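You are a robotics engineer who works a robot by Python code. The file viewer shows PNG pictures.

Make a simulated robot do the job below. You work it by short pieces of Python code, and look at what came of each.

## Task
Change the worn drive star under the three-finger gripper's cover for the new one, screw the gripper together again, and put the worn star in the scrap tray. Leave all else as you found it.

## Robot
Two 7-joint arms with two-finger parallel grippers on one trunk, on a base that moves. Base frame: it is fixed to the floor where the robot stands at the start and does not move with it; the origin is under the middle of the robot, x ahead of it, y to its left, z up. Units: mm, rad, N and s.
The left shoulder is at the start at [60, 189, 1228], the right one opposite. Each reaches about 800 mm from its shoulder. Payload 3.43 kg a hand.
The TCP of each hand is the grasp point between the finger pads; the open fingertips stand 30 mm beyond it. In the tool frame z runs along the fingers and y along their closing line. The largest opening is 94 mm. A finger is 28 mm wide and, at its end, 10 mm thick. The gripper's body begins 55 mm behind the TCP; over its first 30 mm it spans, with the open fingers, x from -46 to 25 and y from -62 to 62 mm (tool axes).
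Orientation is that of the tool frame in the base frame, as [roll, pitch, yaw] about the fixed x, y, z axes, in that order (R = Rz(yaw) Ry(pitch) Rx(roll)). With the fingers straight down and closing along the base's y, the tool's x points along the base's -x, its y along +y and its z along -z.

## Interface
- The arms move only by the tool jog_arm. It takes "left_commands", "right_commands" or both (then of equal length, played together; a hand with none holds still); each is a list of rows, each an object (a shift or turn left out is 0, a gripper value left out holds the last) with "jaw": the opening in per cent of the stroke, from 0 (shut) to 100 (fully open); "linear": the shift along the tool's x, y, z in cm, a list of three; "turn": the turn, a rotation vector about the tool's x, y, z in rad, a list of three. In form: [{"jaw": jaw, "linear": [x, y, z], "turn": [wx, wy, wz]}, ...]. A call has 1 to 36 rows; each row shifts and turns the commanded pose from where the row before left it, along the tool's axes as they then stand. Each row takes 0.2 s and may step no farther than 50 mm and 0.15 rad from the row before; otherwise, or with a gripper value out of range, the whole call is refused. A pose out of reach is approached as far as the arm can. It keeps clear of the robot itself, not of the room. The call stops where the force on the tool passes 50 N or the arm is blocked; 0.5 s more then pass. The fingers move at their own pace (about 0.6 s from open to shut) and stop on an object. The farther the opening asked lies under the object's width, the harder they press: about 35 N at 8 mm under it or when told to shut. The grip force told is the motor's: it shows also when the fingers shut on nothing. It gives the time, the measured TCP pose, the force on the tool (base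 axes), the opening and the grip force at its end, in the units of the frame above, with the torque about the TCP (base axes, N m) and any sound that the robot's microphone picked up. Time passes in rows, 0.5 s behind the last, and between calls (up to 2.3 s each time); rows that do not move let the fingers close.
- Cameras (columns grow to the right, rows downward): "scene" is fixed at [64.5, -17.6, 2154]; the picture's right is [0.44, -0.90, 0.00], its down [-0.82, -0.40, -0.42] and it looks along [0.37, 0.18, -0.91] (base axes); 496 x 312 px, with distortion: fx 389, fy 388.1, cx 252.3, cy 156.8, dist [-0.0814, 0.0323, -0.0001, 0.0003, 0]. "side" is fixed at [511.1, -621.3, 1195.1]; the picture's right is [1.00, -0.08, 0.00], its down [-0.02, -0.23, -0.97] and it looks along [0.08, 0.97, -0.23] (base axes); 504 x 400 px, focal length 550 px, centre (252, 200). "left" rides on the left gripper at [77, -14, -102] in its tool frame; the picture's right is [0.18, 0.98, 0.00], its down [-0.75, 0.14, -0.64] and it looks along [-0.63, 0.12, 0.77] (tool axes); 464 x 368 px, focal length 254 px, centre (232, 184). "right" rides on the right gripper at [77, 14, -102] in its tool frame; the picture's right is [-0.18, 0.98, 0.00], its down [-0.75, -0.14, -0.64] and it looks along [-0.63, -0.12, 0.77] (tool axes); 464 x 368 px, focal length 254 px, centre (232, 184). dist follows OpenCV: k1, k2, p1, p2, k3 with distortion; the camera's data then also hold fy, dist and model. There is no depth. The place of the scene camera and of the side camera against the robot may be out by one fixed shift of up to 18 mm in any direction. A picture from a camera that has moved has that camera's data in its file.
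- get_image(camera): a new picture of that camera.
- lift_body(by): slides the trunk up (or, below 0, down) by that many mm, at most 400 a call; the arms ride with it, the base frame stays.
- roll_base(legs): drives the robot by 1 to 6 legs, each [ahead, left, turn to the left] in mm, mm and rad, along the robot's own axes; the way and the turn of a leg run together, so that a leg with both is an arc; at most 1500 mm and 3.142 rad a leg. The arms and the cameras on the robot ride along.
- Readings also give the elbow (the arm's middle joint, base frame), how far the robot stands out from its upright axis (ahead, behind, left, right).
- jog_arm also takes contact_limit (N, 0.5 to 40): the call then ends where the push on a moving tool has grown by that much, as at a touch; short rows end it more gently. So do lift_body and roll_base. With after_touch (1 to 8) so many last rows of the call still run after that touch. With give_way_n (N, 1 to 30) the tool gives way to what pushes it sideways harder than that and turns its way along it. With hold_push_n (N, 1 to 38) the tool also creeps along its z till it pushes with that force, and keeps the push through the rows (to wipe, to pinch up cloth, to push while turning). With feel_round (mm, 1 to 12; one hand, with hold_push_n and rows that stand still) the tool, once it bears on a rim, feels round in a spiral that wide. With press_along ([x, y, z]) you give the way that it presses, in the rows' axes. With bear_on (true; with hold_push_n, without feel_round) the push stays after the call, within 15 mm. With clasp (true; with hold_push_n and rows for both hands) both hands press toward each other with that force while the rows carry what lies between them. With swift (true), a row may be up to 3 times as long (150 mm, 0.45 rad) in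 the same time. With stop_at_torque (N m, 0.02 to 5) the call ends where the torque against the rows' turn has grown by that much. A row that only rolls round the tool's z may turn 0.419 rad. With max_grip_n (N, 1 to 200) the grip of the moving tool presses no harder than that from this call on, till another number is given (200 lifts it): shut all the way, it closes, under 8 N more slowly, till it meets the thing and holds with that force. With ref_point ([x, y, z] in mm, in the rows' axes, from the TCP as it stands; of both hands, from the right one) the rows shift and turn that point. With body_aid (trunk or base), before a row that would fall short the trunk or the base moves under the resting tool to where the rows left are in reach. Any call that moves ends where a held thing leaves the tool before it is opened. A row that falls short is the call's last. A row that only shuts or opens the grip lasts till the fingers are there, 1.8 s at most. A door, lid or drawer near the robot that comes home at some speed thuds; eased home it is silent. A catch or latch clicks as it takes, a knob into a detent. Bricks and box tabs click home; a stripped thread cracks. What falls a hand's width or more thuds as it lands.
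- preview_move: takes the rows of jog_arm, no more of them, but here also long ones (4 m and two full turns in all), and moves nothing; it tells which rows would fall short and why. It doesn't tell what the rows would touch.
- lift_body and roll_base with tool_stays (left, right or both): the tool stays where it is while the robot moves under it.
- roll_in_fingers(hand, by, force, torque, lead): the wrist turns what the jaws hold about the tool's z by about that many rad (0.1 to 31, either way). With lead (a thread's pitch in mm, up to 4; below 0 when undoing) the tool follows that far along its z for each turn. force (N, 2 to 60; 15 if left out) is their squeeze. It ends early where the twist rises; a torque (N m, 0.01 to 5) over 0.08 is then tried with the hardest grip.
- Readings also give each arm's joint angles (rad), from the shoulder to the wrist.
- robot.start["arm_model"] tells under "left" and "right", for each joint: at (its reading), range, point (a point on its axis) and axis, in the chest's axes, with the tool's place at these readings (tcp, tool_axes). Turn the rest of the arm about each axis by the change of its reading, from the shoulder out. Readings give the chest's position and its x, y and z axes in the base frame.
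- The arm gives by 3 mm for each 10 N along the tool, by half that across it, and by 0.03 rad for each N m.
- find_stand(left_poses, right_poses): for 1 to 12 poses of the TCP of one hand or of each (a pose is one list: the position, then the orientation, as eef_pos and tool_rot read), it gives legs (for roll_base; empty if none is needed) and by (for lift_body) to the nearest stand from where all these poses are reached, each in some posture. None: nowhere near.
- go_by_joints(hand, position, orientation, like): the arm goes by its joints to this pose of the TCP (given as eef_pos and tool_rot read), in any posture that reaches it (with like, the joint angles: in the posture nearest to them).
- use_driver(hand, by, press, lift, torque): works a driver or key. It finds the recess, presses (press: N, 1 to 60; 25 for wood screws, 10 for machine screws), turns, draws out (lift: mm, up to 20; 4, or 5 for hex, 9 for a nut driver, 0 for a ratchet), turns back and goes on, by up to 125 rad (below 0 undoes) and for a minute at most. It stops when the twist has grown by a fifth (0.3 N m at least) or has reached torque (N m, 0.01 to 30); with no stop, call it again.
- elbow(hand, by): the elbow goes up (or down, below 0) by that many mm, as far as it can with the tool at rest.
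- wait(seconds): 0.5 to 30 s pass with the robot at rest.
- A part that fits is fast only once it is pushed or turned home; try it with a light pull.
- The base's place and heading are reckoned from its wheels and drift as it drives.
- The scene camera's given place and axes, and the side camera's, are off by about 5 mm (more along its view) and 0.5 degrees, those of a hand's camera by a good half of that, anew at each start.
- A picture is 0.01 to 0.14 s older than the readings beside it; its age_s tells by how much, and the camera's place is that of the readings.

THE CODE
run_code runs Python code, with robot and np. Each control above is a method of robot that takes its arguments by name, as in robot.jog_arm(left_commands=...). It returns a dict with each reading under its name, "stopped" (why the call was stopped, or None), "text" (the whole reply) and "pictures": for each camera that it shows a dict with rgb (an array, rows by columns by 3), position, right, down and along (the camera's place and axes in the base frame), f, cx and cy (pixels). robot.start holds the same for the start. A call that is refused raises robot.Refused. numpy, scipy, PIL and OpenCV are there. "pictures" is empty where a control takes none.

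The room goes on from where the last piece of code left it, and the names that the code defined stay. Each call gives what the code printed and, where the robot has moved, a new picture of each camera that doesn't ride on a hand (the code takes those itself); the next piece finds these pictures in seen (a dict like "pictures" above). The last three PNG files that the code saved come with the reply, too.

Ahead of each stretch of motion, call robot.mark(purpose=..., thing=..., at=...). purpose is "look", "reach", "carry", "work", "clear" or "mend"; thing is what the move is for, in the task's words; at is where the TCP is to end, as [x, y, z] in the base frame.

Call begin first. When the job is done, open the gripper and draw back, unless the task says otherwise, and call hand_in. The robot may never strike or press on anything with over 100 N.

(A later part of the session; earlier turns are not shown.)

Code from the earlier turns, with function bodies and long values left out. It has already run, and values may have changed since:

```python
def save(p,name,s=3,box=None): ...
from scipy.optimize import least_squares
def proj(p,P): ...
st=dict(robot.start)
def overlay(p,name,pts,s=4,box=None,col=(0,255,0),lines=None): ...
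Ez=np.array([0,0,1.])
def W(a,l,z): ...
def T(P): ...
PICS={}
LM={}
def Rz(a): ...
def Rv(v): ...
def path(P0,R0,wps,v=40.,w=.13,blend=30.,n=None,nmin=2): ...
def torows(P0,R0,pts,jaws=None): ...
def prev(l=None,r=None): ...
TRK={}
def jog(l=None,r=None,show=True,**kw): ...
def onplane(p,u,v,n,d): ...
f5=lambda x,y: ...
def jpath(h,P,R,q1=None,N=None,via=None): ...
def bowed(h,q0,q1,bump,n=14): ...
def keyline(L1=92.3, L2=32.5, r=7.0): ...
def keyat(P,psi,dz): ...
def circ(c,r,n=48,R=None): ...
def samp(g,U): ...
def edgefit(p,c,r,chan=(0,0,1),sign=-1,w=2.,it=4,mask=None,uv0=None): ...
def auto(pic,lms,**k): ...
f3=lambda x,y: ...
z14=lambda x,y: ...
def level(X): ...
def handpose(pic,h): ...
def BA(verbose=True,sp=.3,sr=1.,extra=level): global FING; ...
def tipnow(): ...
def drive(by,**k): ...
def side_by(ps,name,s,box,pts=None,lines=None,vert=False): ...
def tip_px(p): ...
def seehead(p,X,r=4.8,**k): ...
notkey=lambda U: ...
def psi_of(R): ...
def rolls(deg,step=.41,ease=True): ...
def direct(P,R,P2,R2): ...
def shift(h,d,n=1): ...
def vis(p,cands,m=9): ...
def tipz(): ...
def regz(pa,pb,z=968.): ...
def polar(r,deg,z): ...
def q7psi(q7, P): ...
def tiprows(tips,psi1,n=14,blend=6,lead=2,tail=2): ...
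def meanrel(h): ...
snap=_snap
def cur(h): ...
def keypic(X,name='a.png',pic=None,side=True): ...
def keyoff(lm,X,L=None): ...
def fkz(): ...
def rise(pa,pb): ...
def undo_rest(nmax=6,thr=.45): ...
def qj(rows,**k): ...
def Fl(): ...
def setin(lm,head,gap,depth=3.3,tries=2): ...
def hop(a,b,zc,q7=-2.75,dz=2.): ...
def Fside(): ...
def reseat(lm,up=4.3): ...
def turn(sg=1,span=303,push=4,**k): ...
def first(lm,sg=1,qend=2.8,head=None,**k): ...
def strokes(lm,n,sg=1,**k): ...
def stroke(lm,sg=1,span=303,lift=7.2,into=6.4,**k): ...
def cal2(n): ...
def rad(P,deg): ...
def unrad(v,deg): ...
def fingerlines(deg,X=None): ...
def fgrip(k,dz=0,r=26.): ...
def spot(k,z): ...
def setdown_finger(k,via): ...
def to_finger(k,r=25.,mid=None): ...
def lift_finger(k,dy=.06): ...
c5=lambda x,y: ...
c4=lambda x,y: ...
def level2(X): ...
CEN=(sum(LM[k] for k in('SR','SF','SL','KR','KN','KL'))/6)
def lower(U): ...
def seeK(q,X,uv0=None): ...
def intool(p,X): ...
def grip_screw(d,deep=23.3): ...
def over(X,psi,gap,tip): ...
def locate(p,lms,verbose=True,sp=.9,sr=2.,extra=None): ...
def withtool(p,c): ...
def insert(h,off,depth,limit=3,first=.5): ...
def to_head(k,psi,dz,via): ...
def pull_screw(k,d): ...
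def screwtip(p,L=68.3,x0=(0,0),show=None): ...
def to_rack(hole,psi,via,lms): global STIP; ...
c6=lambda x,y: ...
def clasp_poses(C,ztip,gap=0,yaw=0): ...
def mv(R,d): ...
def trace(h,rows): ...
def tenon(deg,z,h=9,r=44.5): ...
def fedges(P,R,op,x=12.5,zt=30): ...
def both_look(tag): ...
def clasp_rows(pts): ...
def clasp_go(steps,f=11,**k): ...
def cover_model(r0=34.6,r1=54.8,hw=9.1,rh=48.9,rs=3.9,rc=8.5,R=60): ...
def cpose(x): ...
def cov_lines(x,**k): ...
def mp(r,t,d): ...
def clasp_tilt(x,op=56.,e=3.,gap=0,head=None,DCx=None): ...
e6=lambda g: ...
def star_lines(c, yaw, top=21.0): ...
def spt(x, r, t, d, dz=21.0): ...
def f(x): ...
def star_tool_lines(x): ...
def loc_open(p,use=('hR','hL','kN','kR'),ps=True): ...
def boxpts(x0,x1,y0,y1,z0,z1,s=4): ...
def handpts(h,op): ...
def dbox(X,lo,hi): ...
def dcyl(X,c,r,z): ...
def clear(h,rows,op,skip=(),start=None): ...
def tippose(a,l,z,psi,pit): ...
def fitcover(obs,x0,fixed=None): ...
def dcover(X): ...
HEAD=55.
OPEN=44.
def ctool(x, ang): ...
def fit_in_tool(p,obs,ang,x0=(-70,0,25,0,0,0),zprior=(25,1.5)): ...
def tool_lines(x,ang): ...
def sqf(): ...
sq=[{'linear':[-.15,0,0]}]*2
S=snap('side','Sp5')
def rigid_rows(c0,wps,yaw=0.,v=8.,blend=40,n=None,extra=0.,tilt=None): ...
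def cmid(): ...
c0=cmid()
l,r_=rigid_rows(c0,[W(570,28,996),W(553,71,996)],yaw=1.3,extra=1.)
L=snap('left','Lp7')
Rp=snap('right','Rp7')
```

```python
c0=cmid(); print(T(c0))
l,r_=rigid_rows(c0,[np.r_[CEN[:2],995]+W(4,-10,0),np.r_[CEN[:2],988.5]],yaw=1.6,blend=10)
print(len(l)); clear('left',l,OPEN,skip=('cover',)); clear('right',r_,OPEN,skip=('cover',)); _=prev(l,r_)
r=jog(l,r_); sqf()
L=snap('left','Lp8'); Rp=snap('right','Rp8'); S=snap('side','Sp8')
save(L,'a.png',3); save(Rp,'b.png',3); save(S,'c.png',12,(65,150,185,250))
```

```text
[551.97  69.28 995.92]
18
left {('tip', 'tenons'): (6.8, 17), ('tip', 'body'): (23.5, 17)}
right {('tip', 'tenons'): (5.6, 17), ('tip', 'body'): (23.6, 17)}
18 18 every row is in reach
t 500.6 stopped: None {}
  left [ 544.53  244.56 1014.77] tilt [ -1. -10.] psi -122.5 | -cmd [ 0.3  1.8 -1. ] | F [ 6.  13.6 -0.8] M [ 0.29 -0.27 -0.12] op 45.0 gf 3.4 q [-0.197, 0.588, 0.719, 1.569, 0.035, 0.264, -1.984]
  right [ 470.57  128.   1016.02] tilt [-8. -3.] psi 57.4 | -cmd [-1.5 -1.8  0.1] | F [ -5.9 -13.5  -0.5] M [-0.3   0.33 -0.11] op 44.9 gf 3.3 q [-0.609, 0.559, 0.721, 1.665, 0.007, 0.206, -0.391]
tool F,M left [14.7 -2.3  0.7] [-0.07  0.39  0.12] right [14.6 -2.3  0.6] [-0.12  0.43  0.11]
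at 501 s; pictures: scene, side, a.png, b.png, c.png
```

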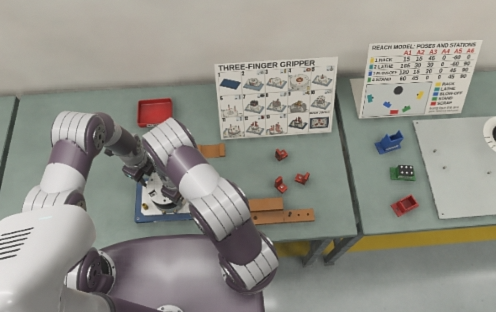

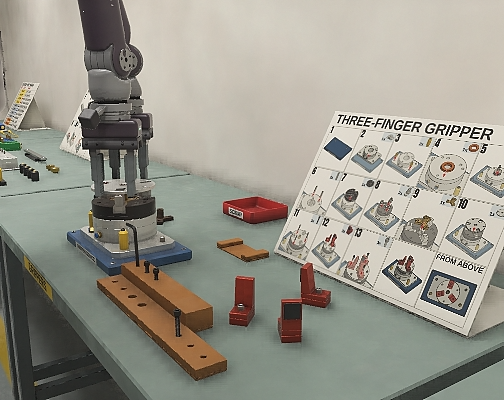

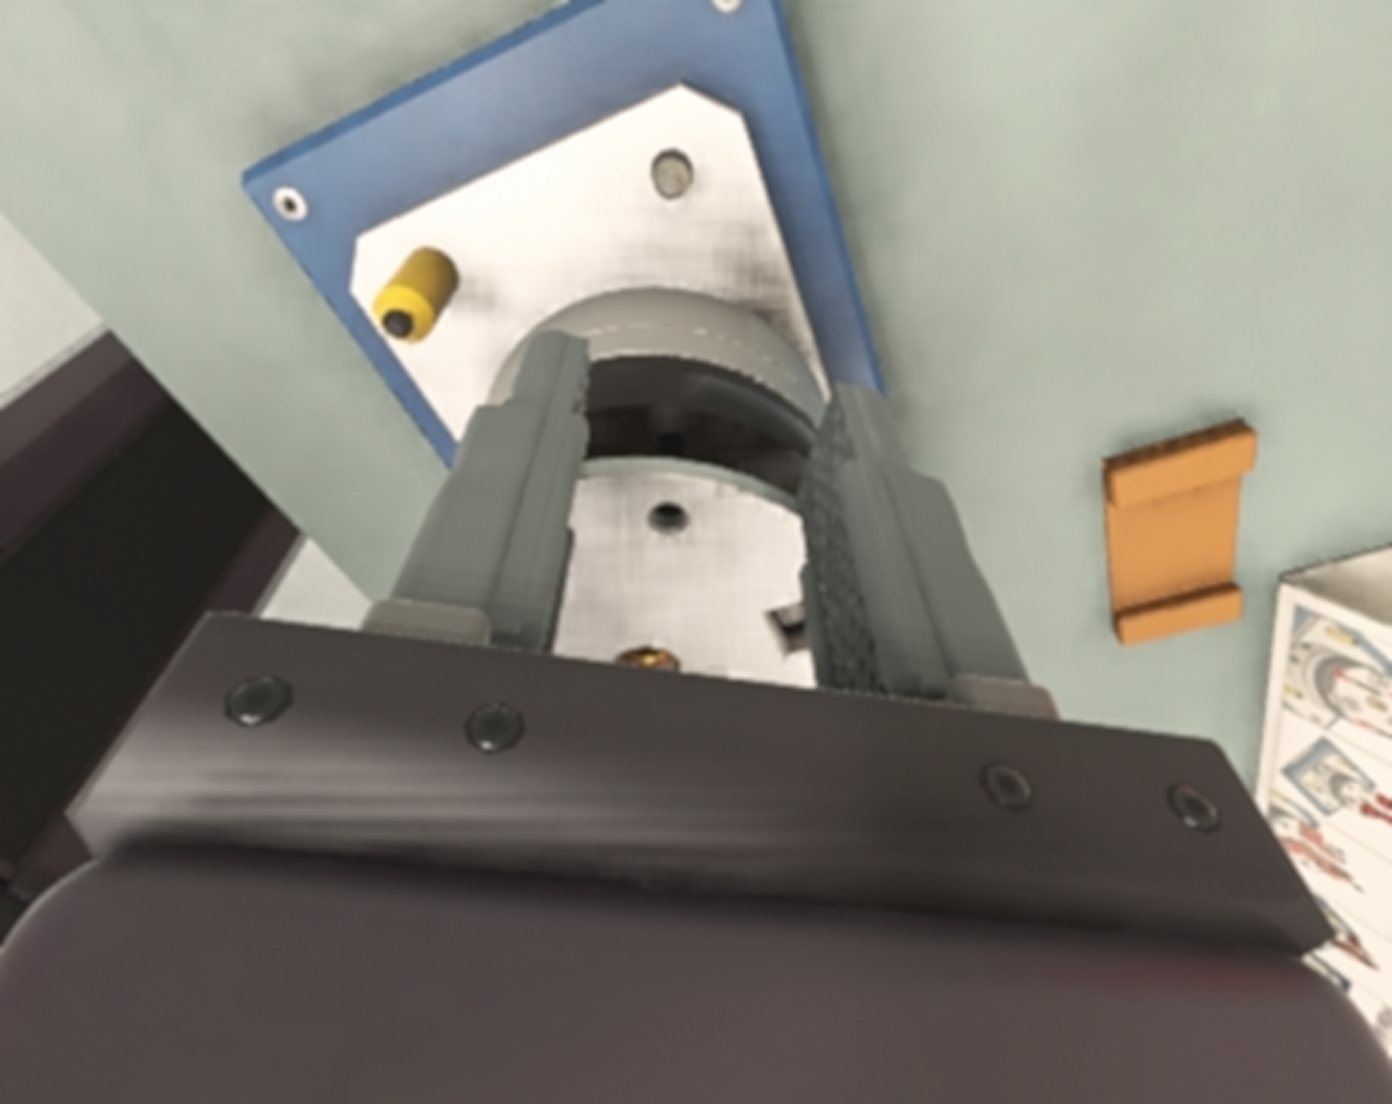

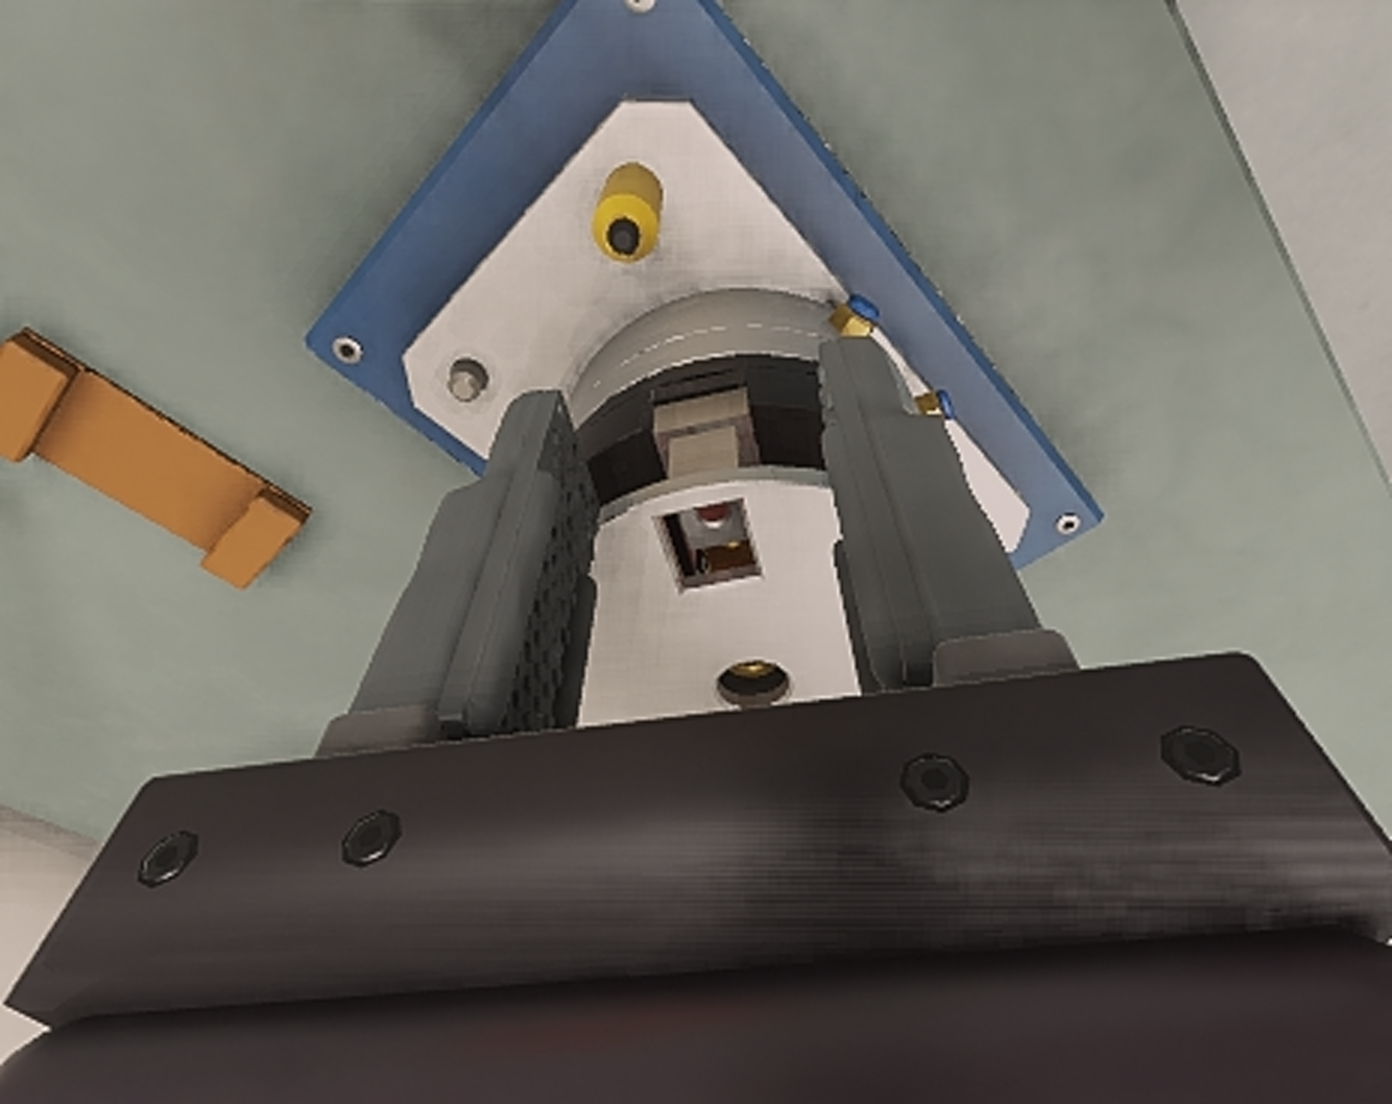

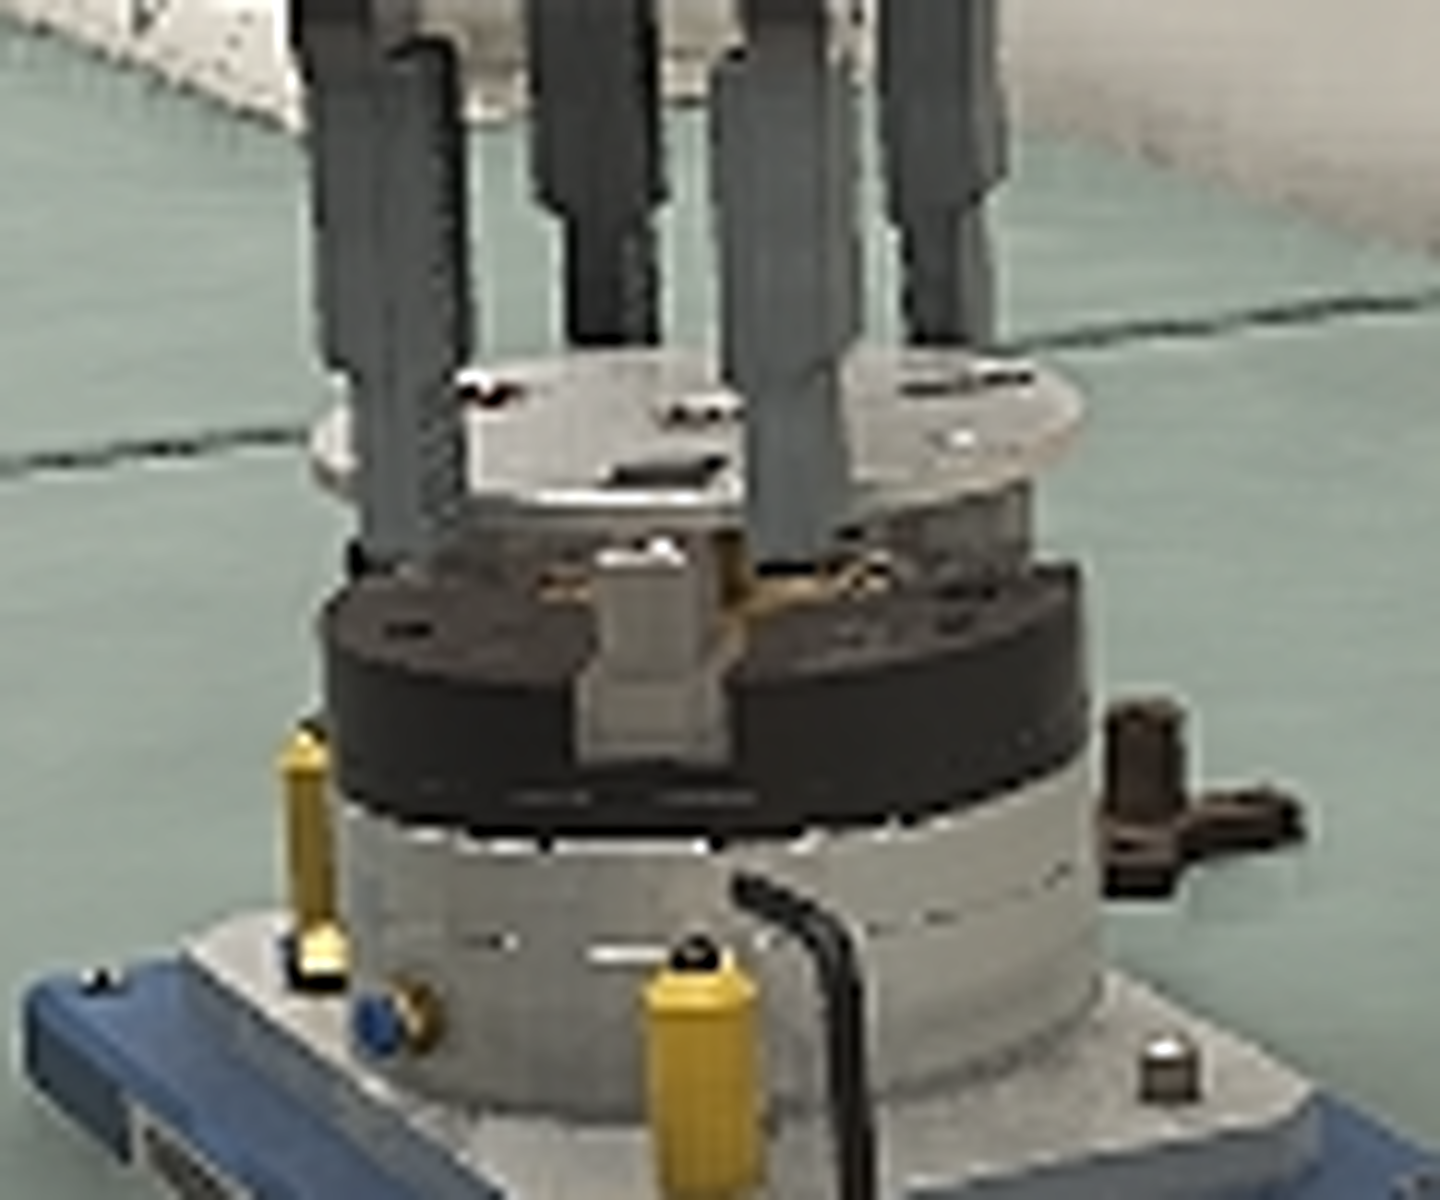

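```python
qR=locate(PICS['Rp8'],['p2','p4']); qL=locate(PICS['Lp8'],['p4'])
def tenonl(d,z,hr=8.5,hw=8.,r=44.6): return unrad([[r-hr,-hw,z],[r+hr,-hw,z],[r+hr,hw,z],[r-hr,hw,z],[r-hr,-hw,z]],d)
fix=[tenonl(d,z) for d in(0,120,240) for z in(979.4,962.)]+[circ(np.r_[CEN[:2],961.6],60,120),circ(LM['hub'],8),circ(LM['hub'],4.5),circ(LM['hR'],3.1),circ(LM['kL']-.7*Ez,3.8)]
overlay(qR,'b.png',None,11,(180,105,300,245),lines=fix); overlay(qL,'a.png',None,11,(175,100,295,240),lines=fix); save(PICS['Rp8'],'c.png',11,(180,105,300,245))
```

```text
locate [ 0.18 -0.42  0.26 -0.49 -0.17 -0.12] res {'p2': 0.0, 'p4': 0.0}
locate [ 0.16  0.4   0.27  0.57 -0.33  0.15] res {'p4': 0.0}
at 501 s; pictures: b.png, a.png, c.png
```

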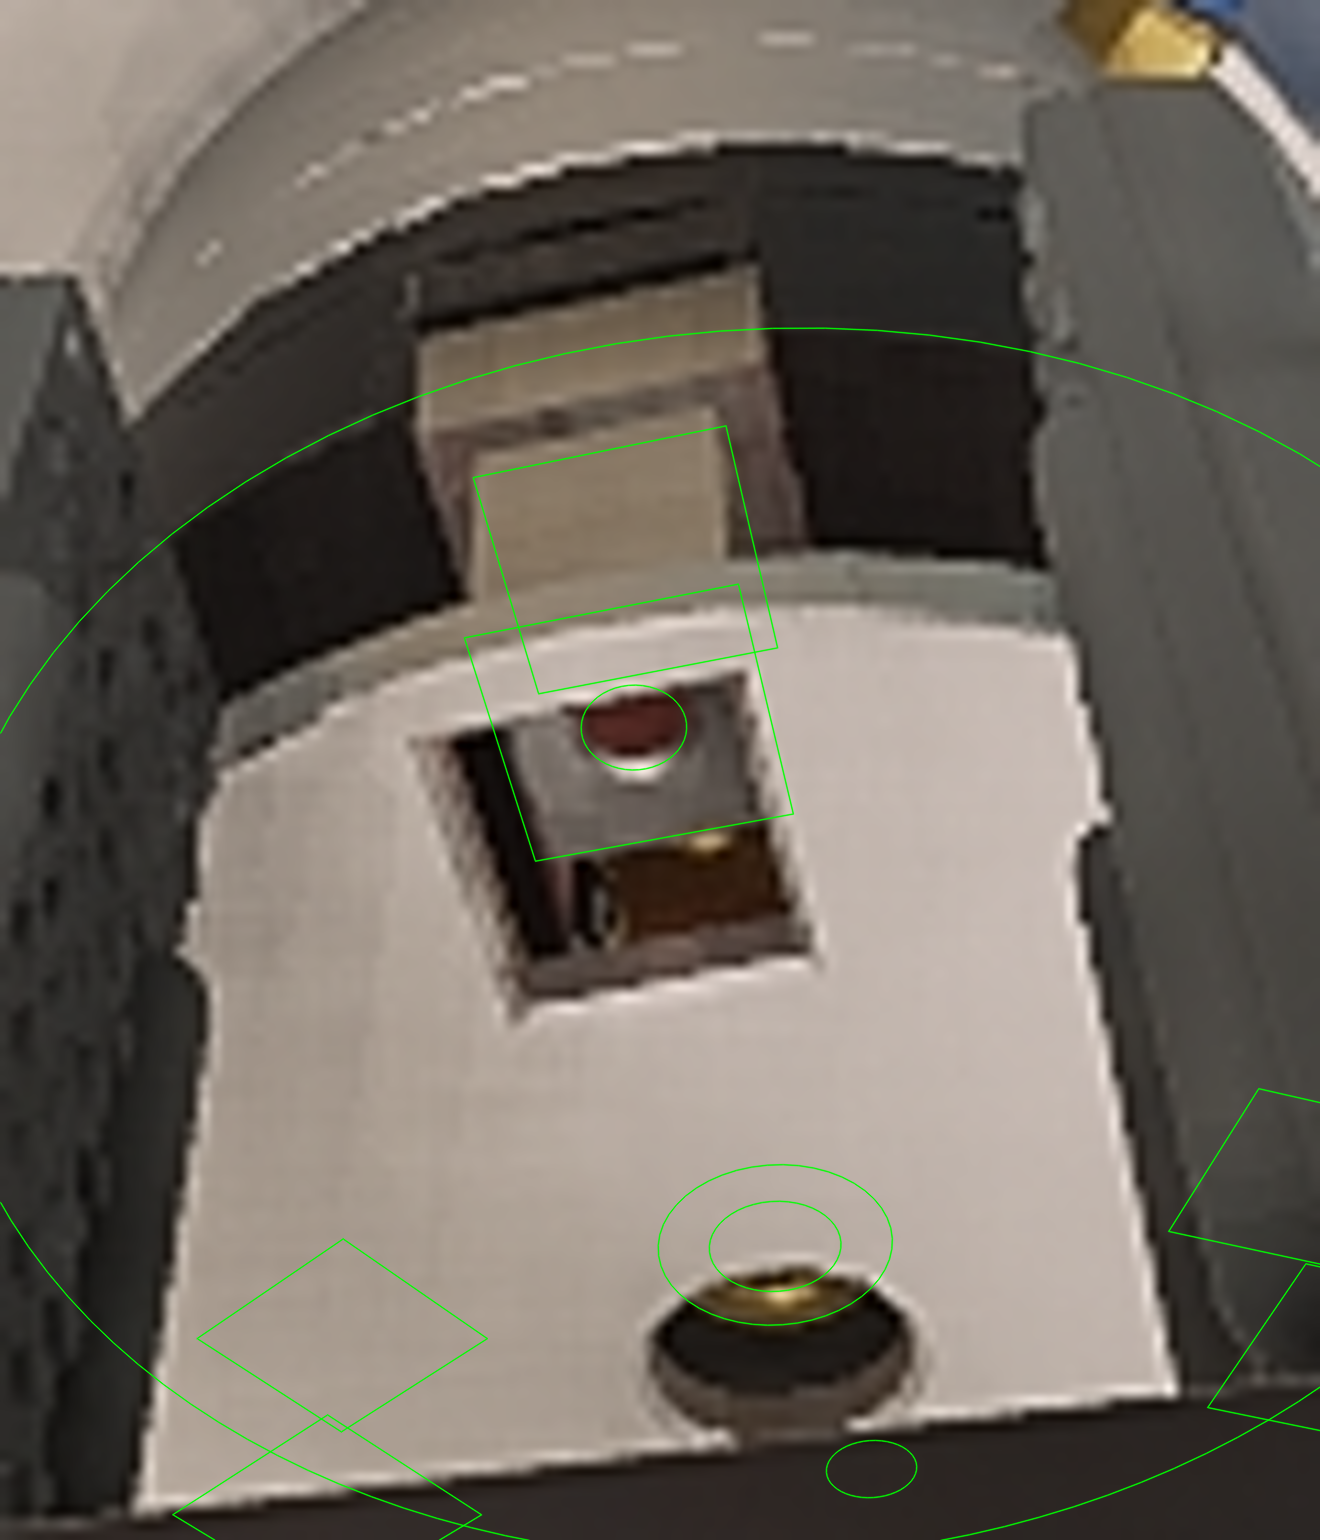

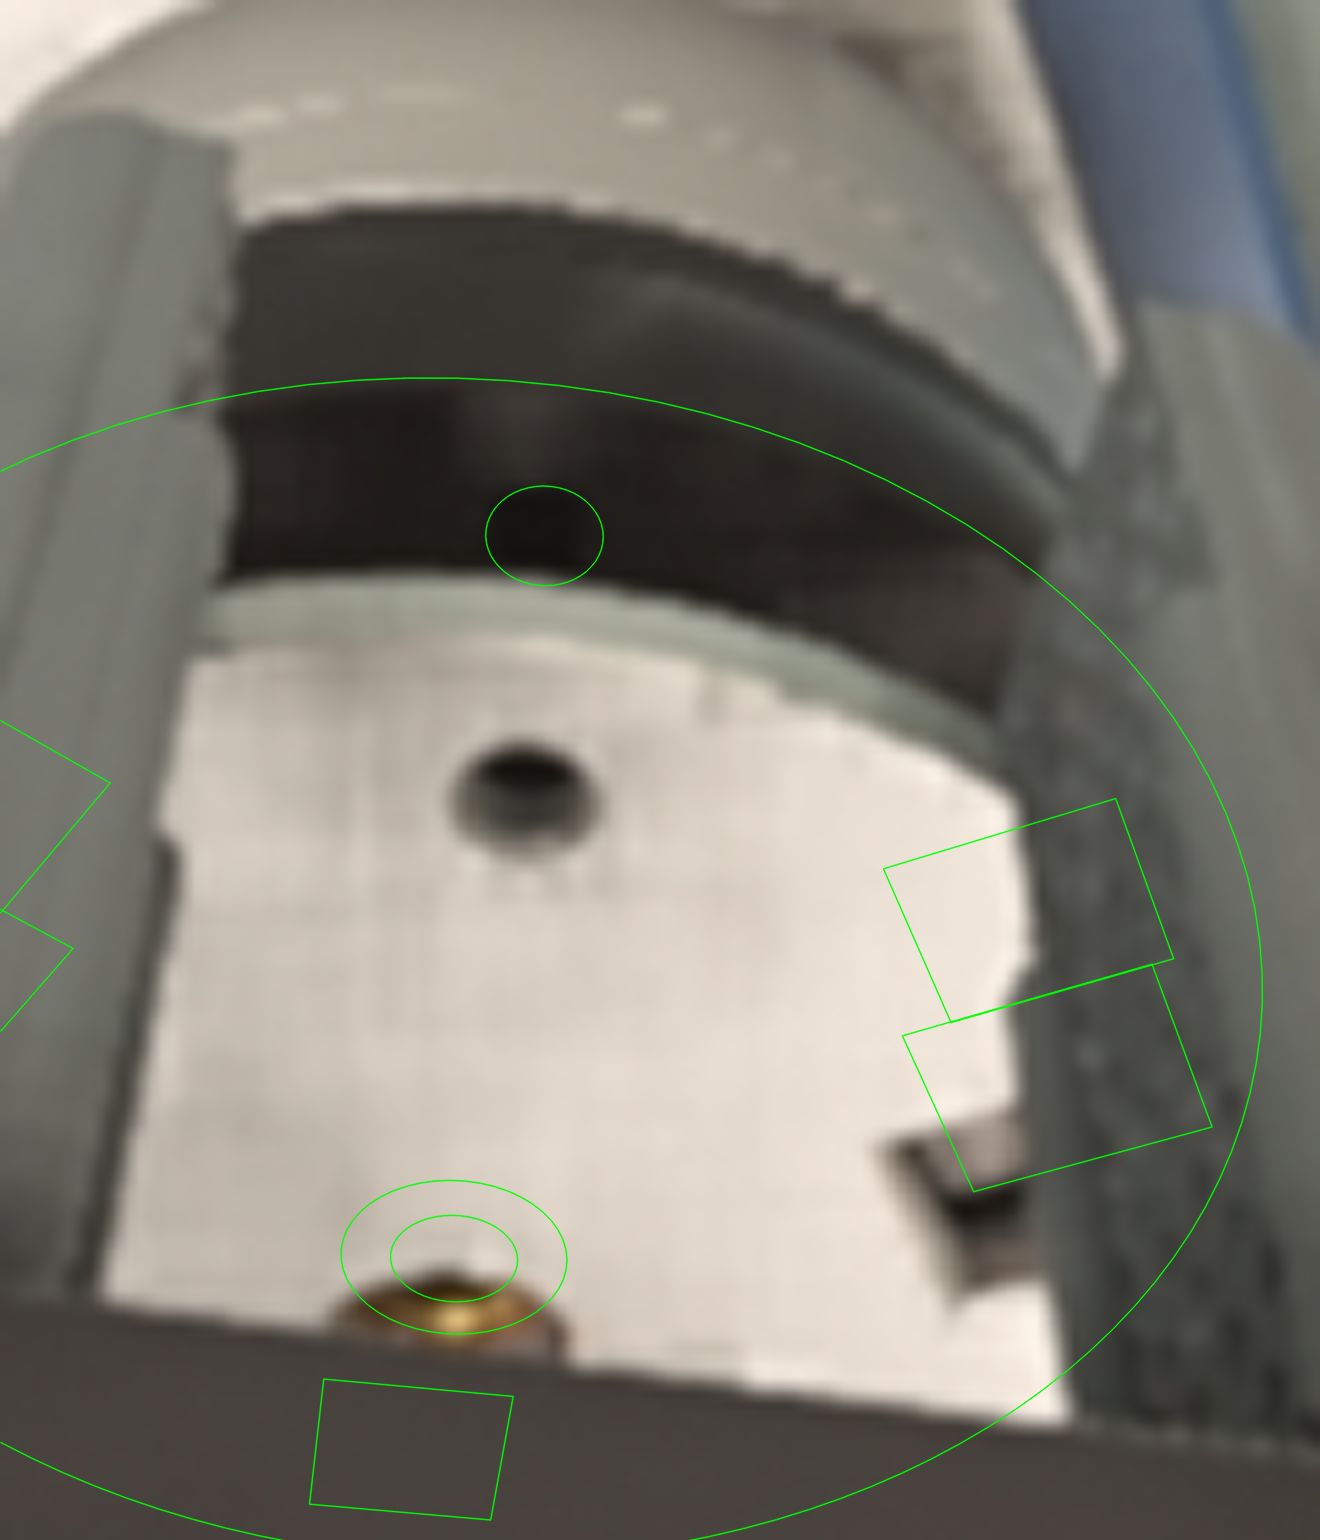

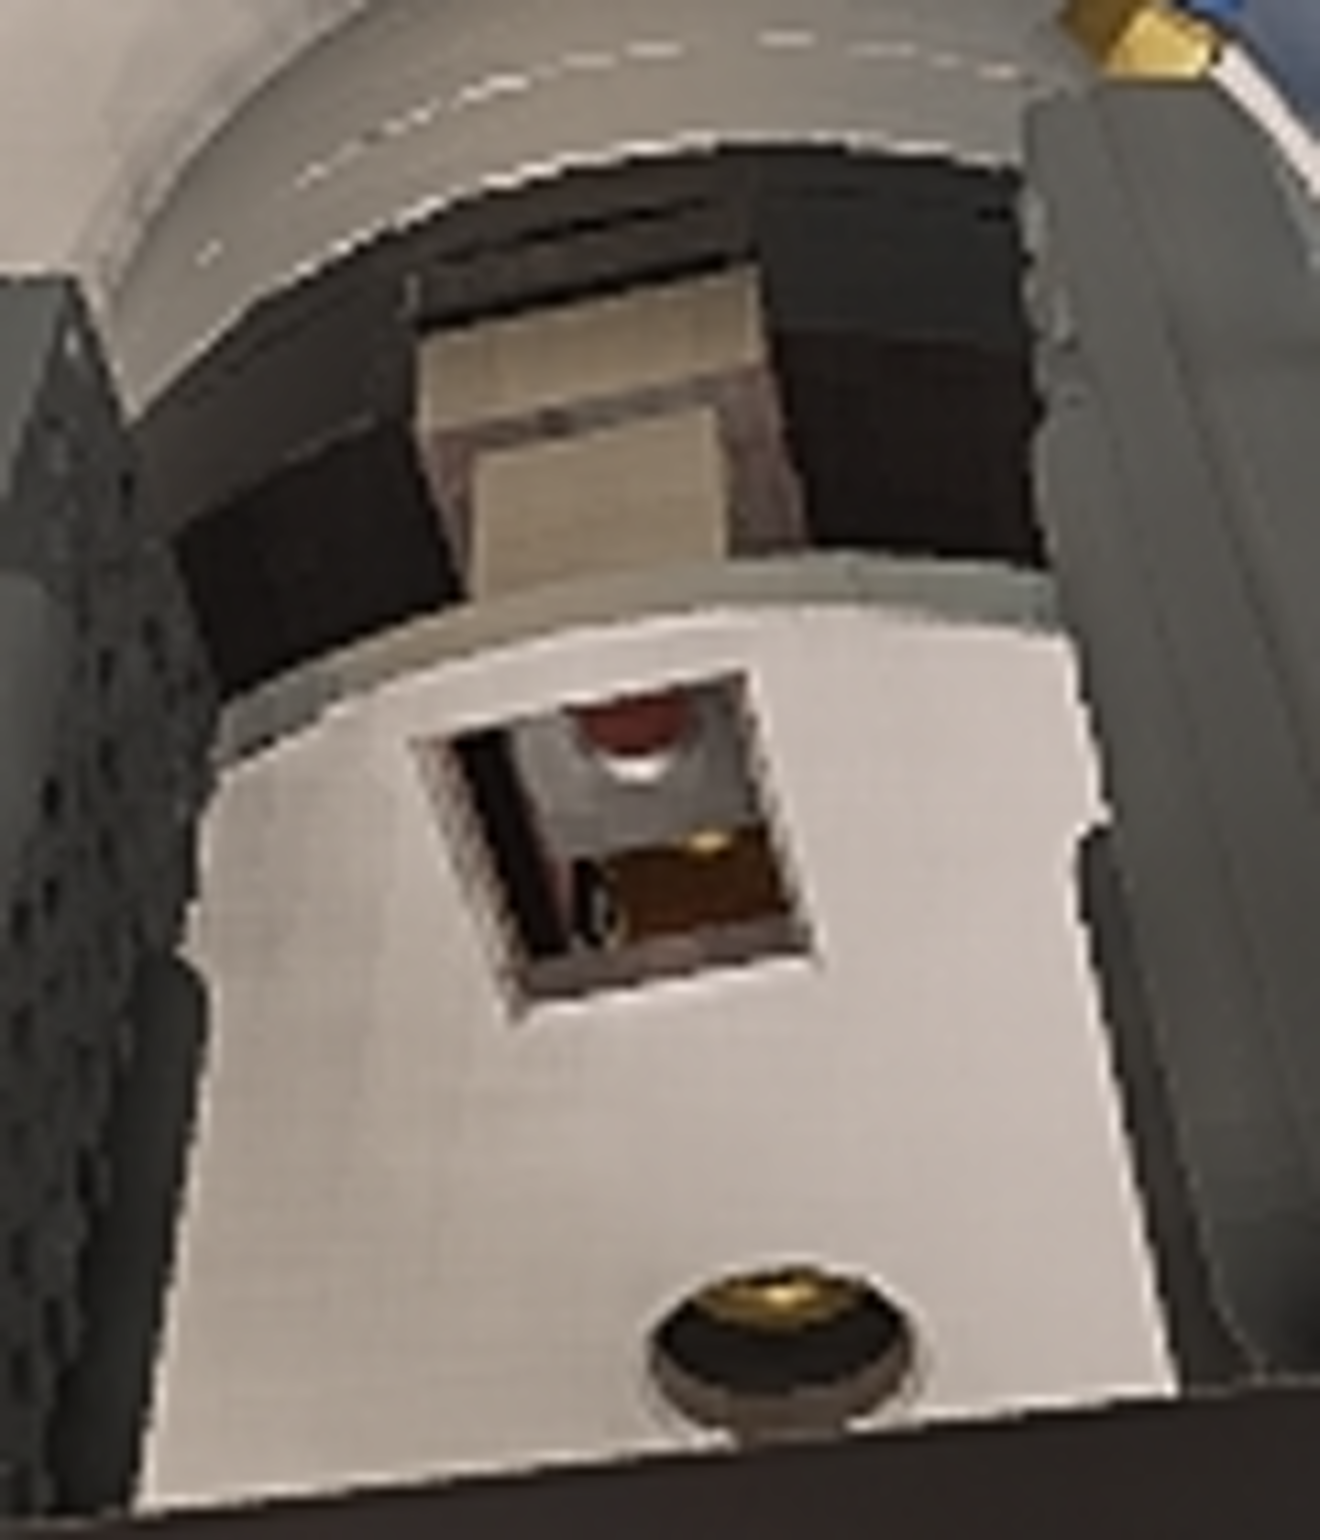

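```python
def cover_now(qL,qR,oL,oR,x0):
    def f(x):
        P,R=cpose(x); o=[(proj(qR,P+R@m)[0]-uv)/.3 for uv,m in oR]+[(proj(qL,P+R@m)[0]-uv)/.4 for uv,m in oL]; o=list(np.ravel(o))
        for q in(qL,qR):
            Pt,Rt=q['tool']
            for s in(1,-1):
                A=Pt+Rt@[-13,s*22,24.3]; o.append((A-P)@R[:,2]/.6)
        return np.array(o)
    s=least_squares(f,x0,loss='soft_l1'); x=s.x; print('cover-seat',(x[:2]-T(CEN)[:2]).round(2),'top z %.2f'%x[2],'tilt/yaw',np.degrees(x[3:]).round(2),'res',f(x).round(1))
    P,R=cpose(x)
    for q in(qL,qR): Pt,Rt=q['tool']; print('  centre in tool',(Rt.T@(P-Pt)).round(2),'tool',T(Pt).round(1))
    return x
W0,W1,HW=33.8,55.5,9.7
oR=[(np.array(uv)/11+(180,105),m) for uv,m in(((405,740),mp(W1,HW,240)),((757,666),mp(W1,-HW,240)),((823,970),mp(W0,-HW,240)),((512,1027),mp(W0,HW,240)),((784,1352),mp(0,0,0)))]
oL=[(np.array(uv)/11+(175,100),m) for uv,m in(((526,803),mp(48.9,0,60)),((875,1142),mp(W0,HW,0)),((957,1312),mp(W0,-HW,0)))]
XC=cover_now(qL,qR,oL,oR,[506,185,991,0,0,0])
kw=dict(r0=W0,r1=W1,hw=HW,rc=9.2,rs=4.1)
overlay(qR,'b.png',None,11,(180,105,300,245),lines=cov_lines(XC,**kw)); overlay(qL,'a.png',None,11,(175,100,295,240),lines=cov_lines(XC,**kw))
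```

```text
cover-seat [0.25 0.31] top z 990.53 tilt/yaw [-0.11  0.49  0.74] res [-0.2 -0.1  0.1  1.1  3.3 -0.9 -1.1 -0.4 -0.   4.1 -0.1  0.5 -1.  -1.4  2.   3.   1.3  0.5  0.6  0.7]
  centre in tool [-69.21  -0.16  25.06] tool [ 544.2  244.  1014.9]
  centre in tool [-68.83  -0.09  24.56] tool [ 469.9  127.6 1015.6]
at 501 s; pictures: b.png, a.png
```

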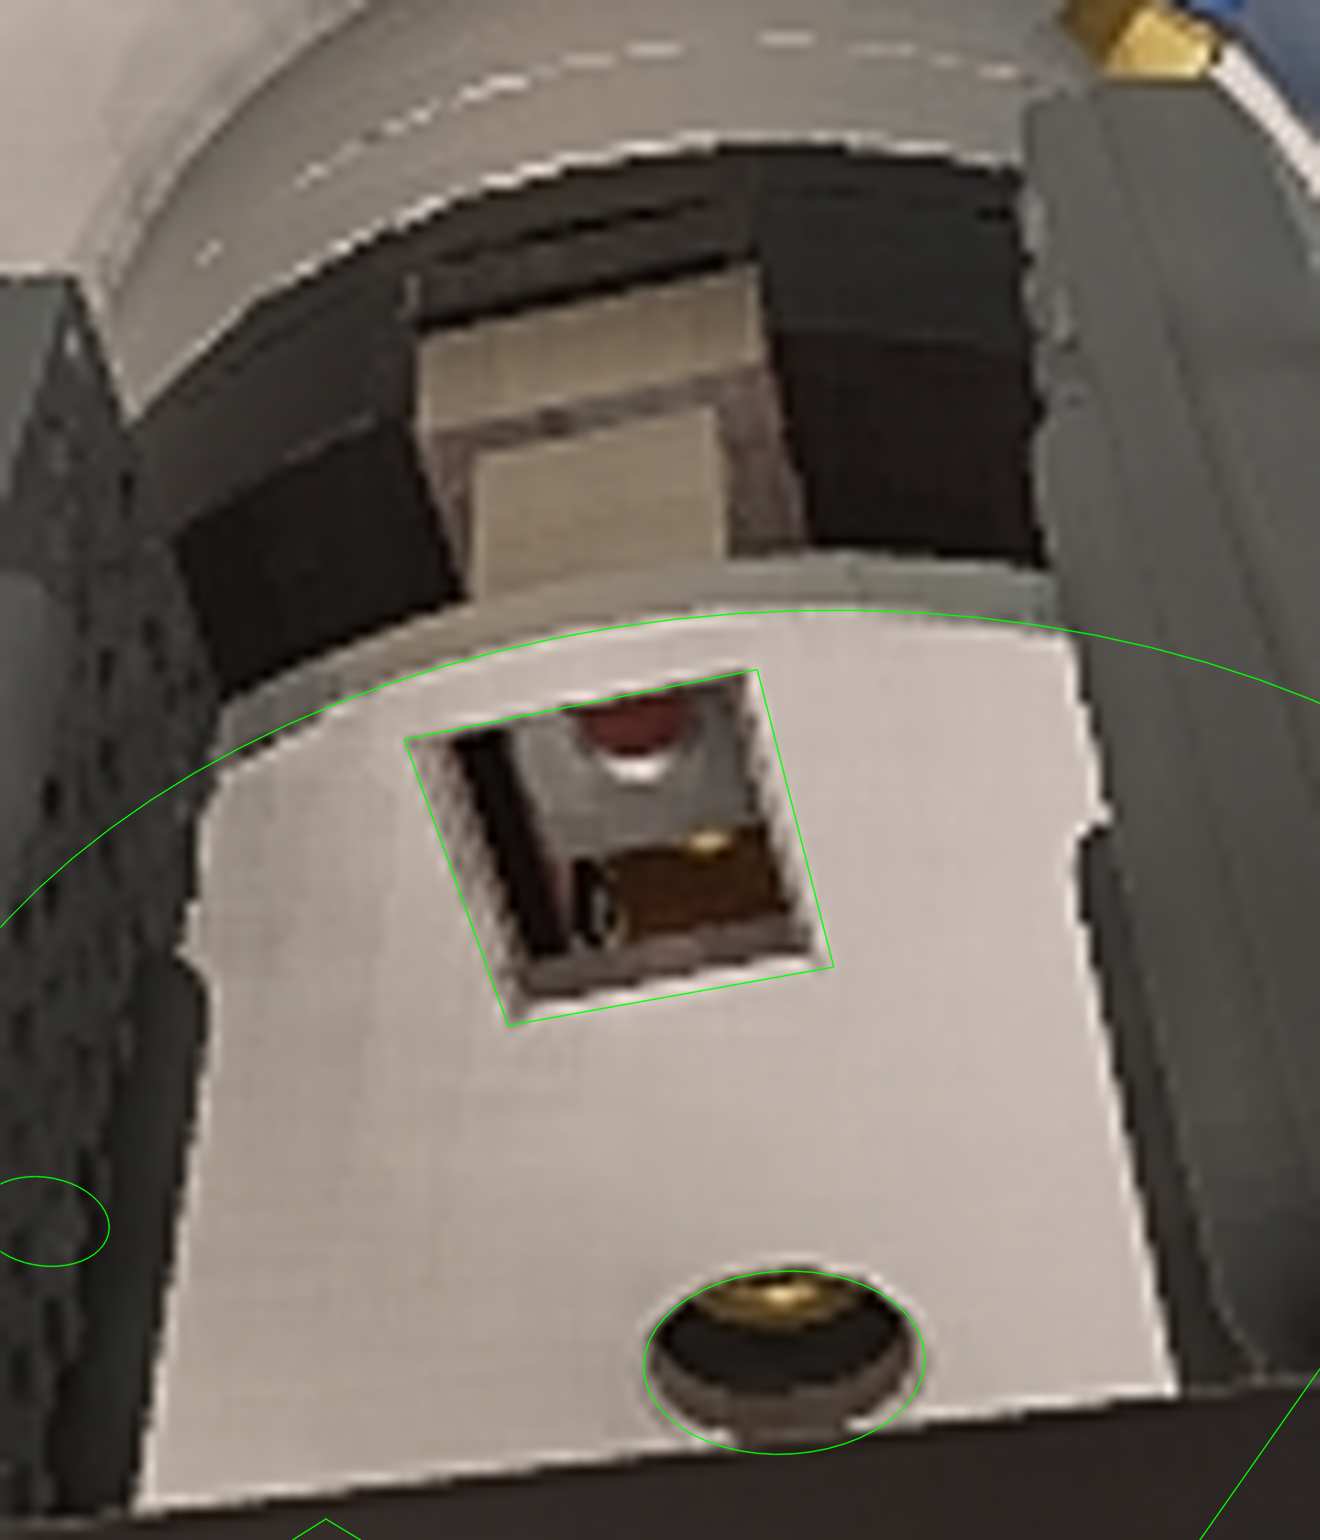

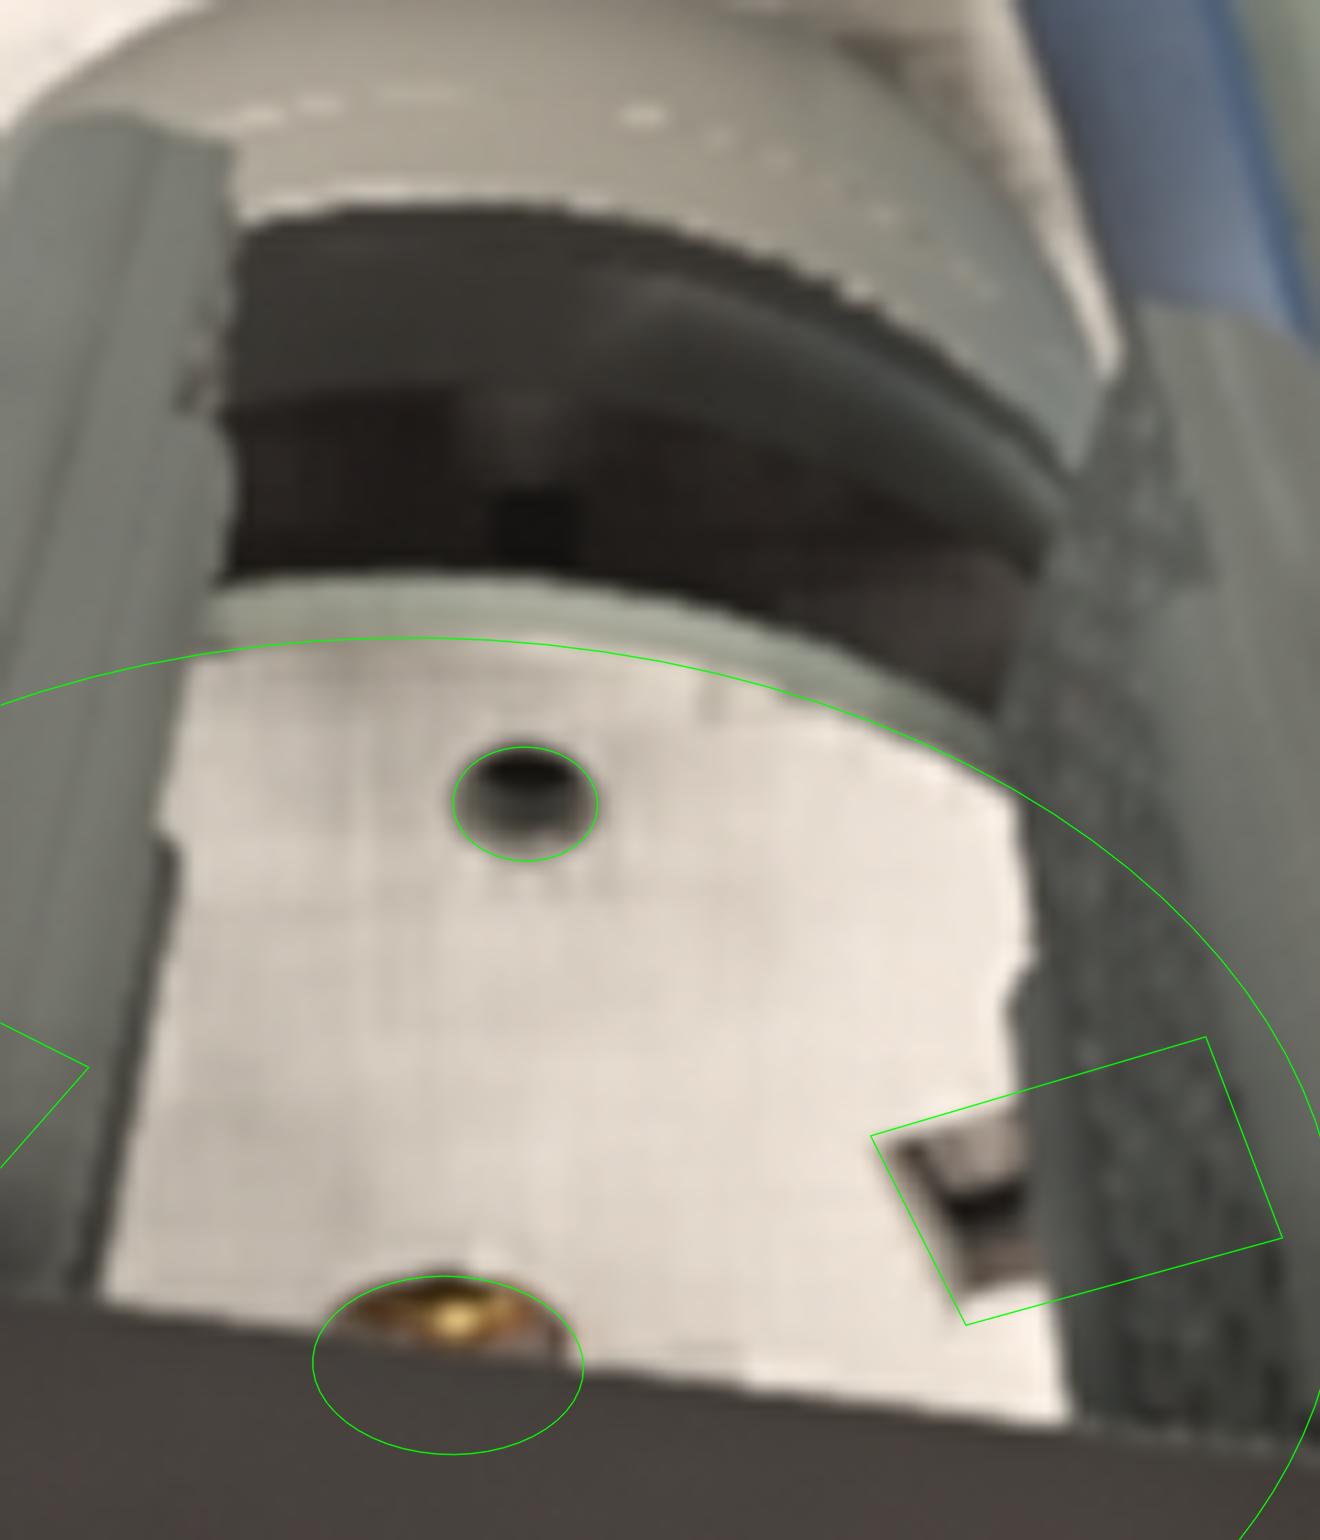

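```python
c0=cpose(XC)[0]-3*Ez
l,r_=rigid_rows(c0,[c0+W(-.25,-.3,-2.5)],yaw=-.7,n=2); l2,r2=clasp_rows([-1.7*Ez]*3)
r=jog(l+l2,r_+r2); o=sqf(); print('net',T(np.array(st['left_contact_force'])+st['right_contact_force']))
L=snap('left','Lp9'); Rp=snap('right','Rp9')
save(L,'a.png',9,(175,100,295,240)); save(Rp,'b.png',9,(180,105,300,245))
```

```text
t 501.9 stopped: None {}
  left [ 545.33  243.67 1008.56] tilt [-0. -6.] psi -123.1 | -cmd [0.1 0.9 0.3] | F [ 7.4 15.  -0.2] M [ 0.43 -0.21 -0.18] op 45.0 gf 3.0 q [-0.201, 0.609, 0.723, 1.555, 0.024, 0.253, -1.979]
  right [ 468.41  126.48 1008.53] tilt [-8.  1.] psi 56.9 | -cmd [-1.7 -2.2  0.4] | F [ -6.8 -15.7  -0.7] M [-0.38  0.19 -0.17] op 44.9 gf 3.6 q [-0.607, 0.578, 0.728, 1.655, 0.026, 0.185, -0.401]
tool F,M left [16.6 -2.   0.1] [0.06 0.48 0.18] right [16.9 -2.9  0.7] [0.05 0.43 0.17]
net [ 0.55 -0.66 -0.9 ]
at 502 s; pictures: scene, side, a.png, b.png
```

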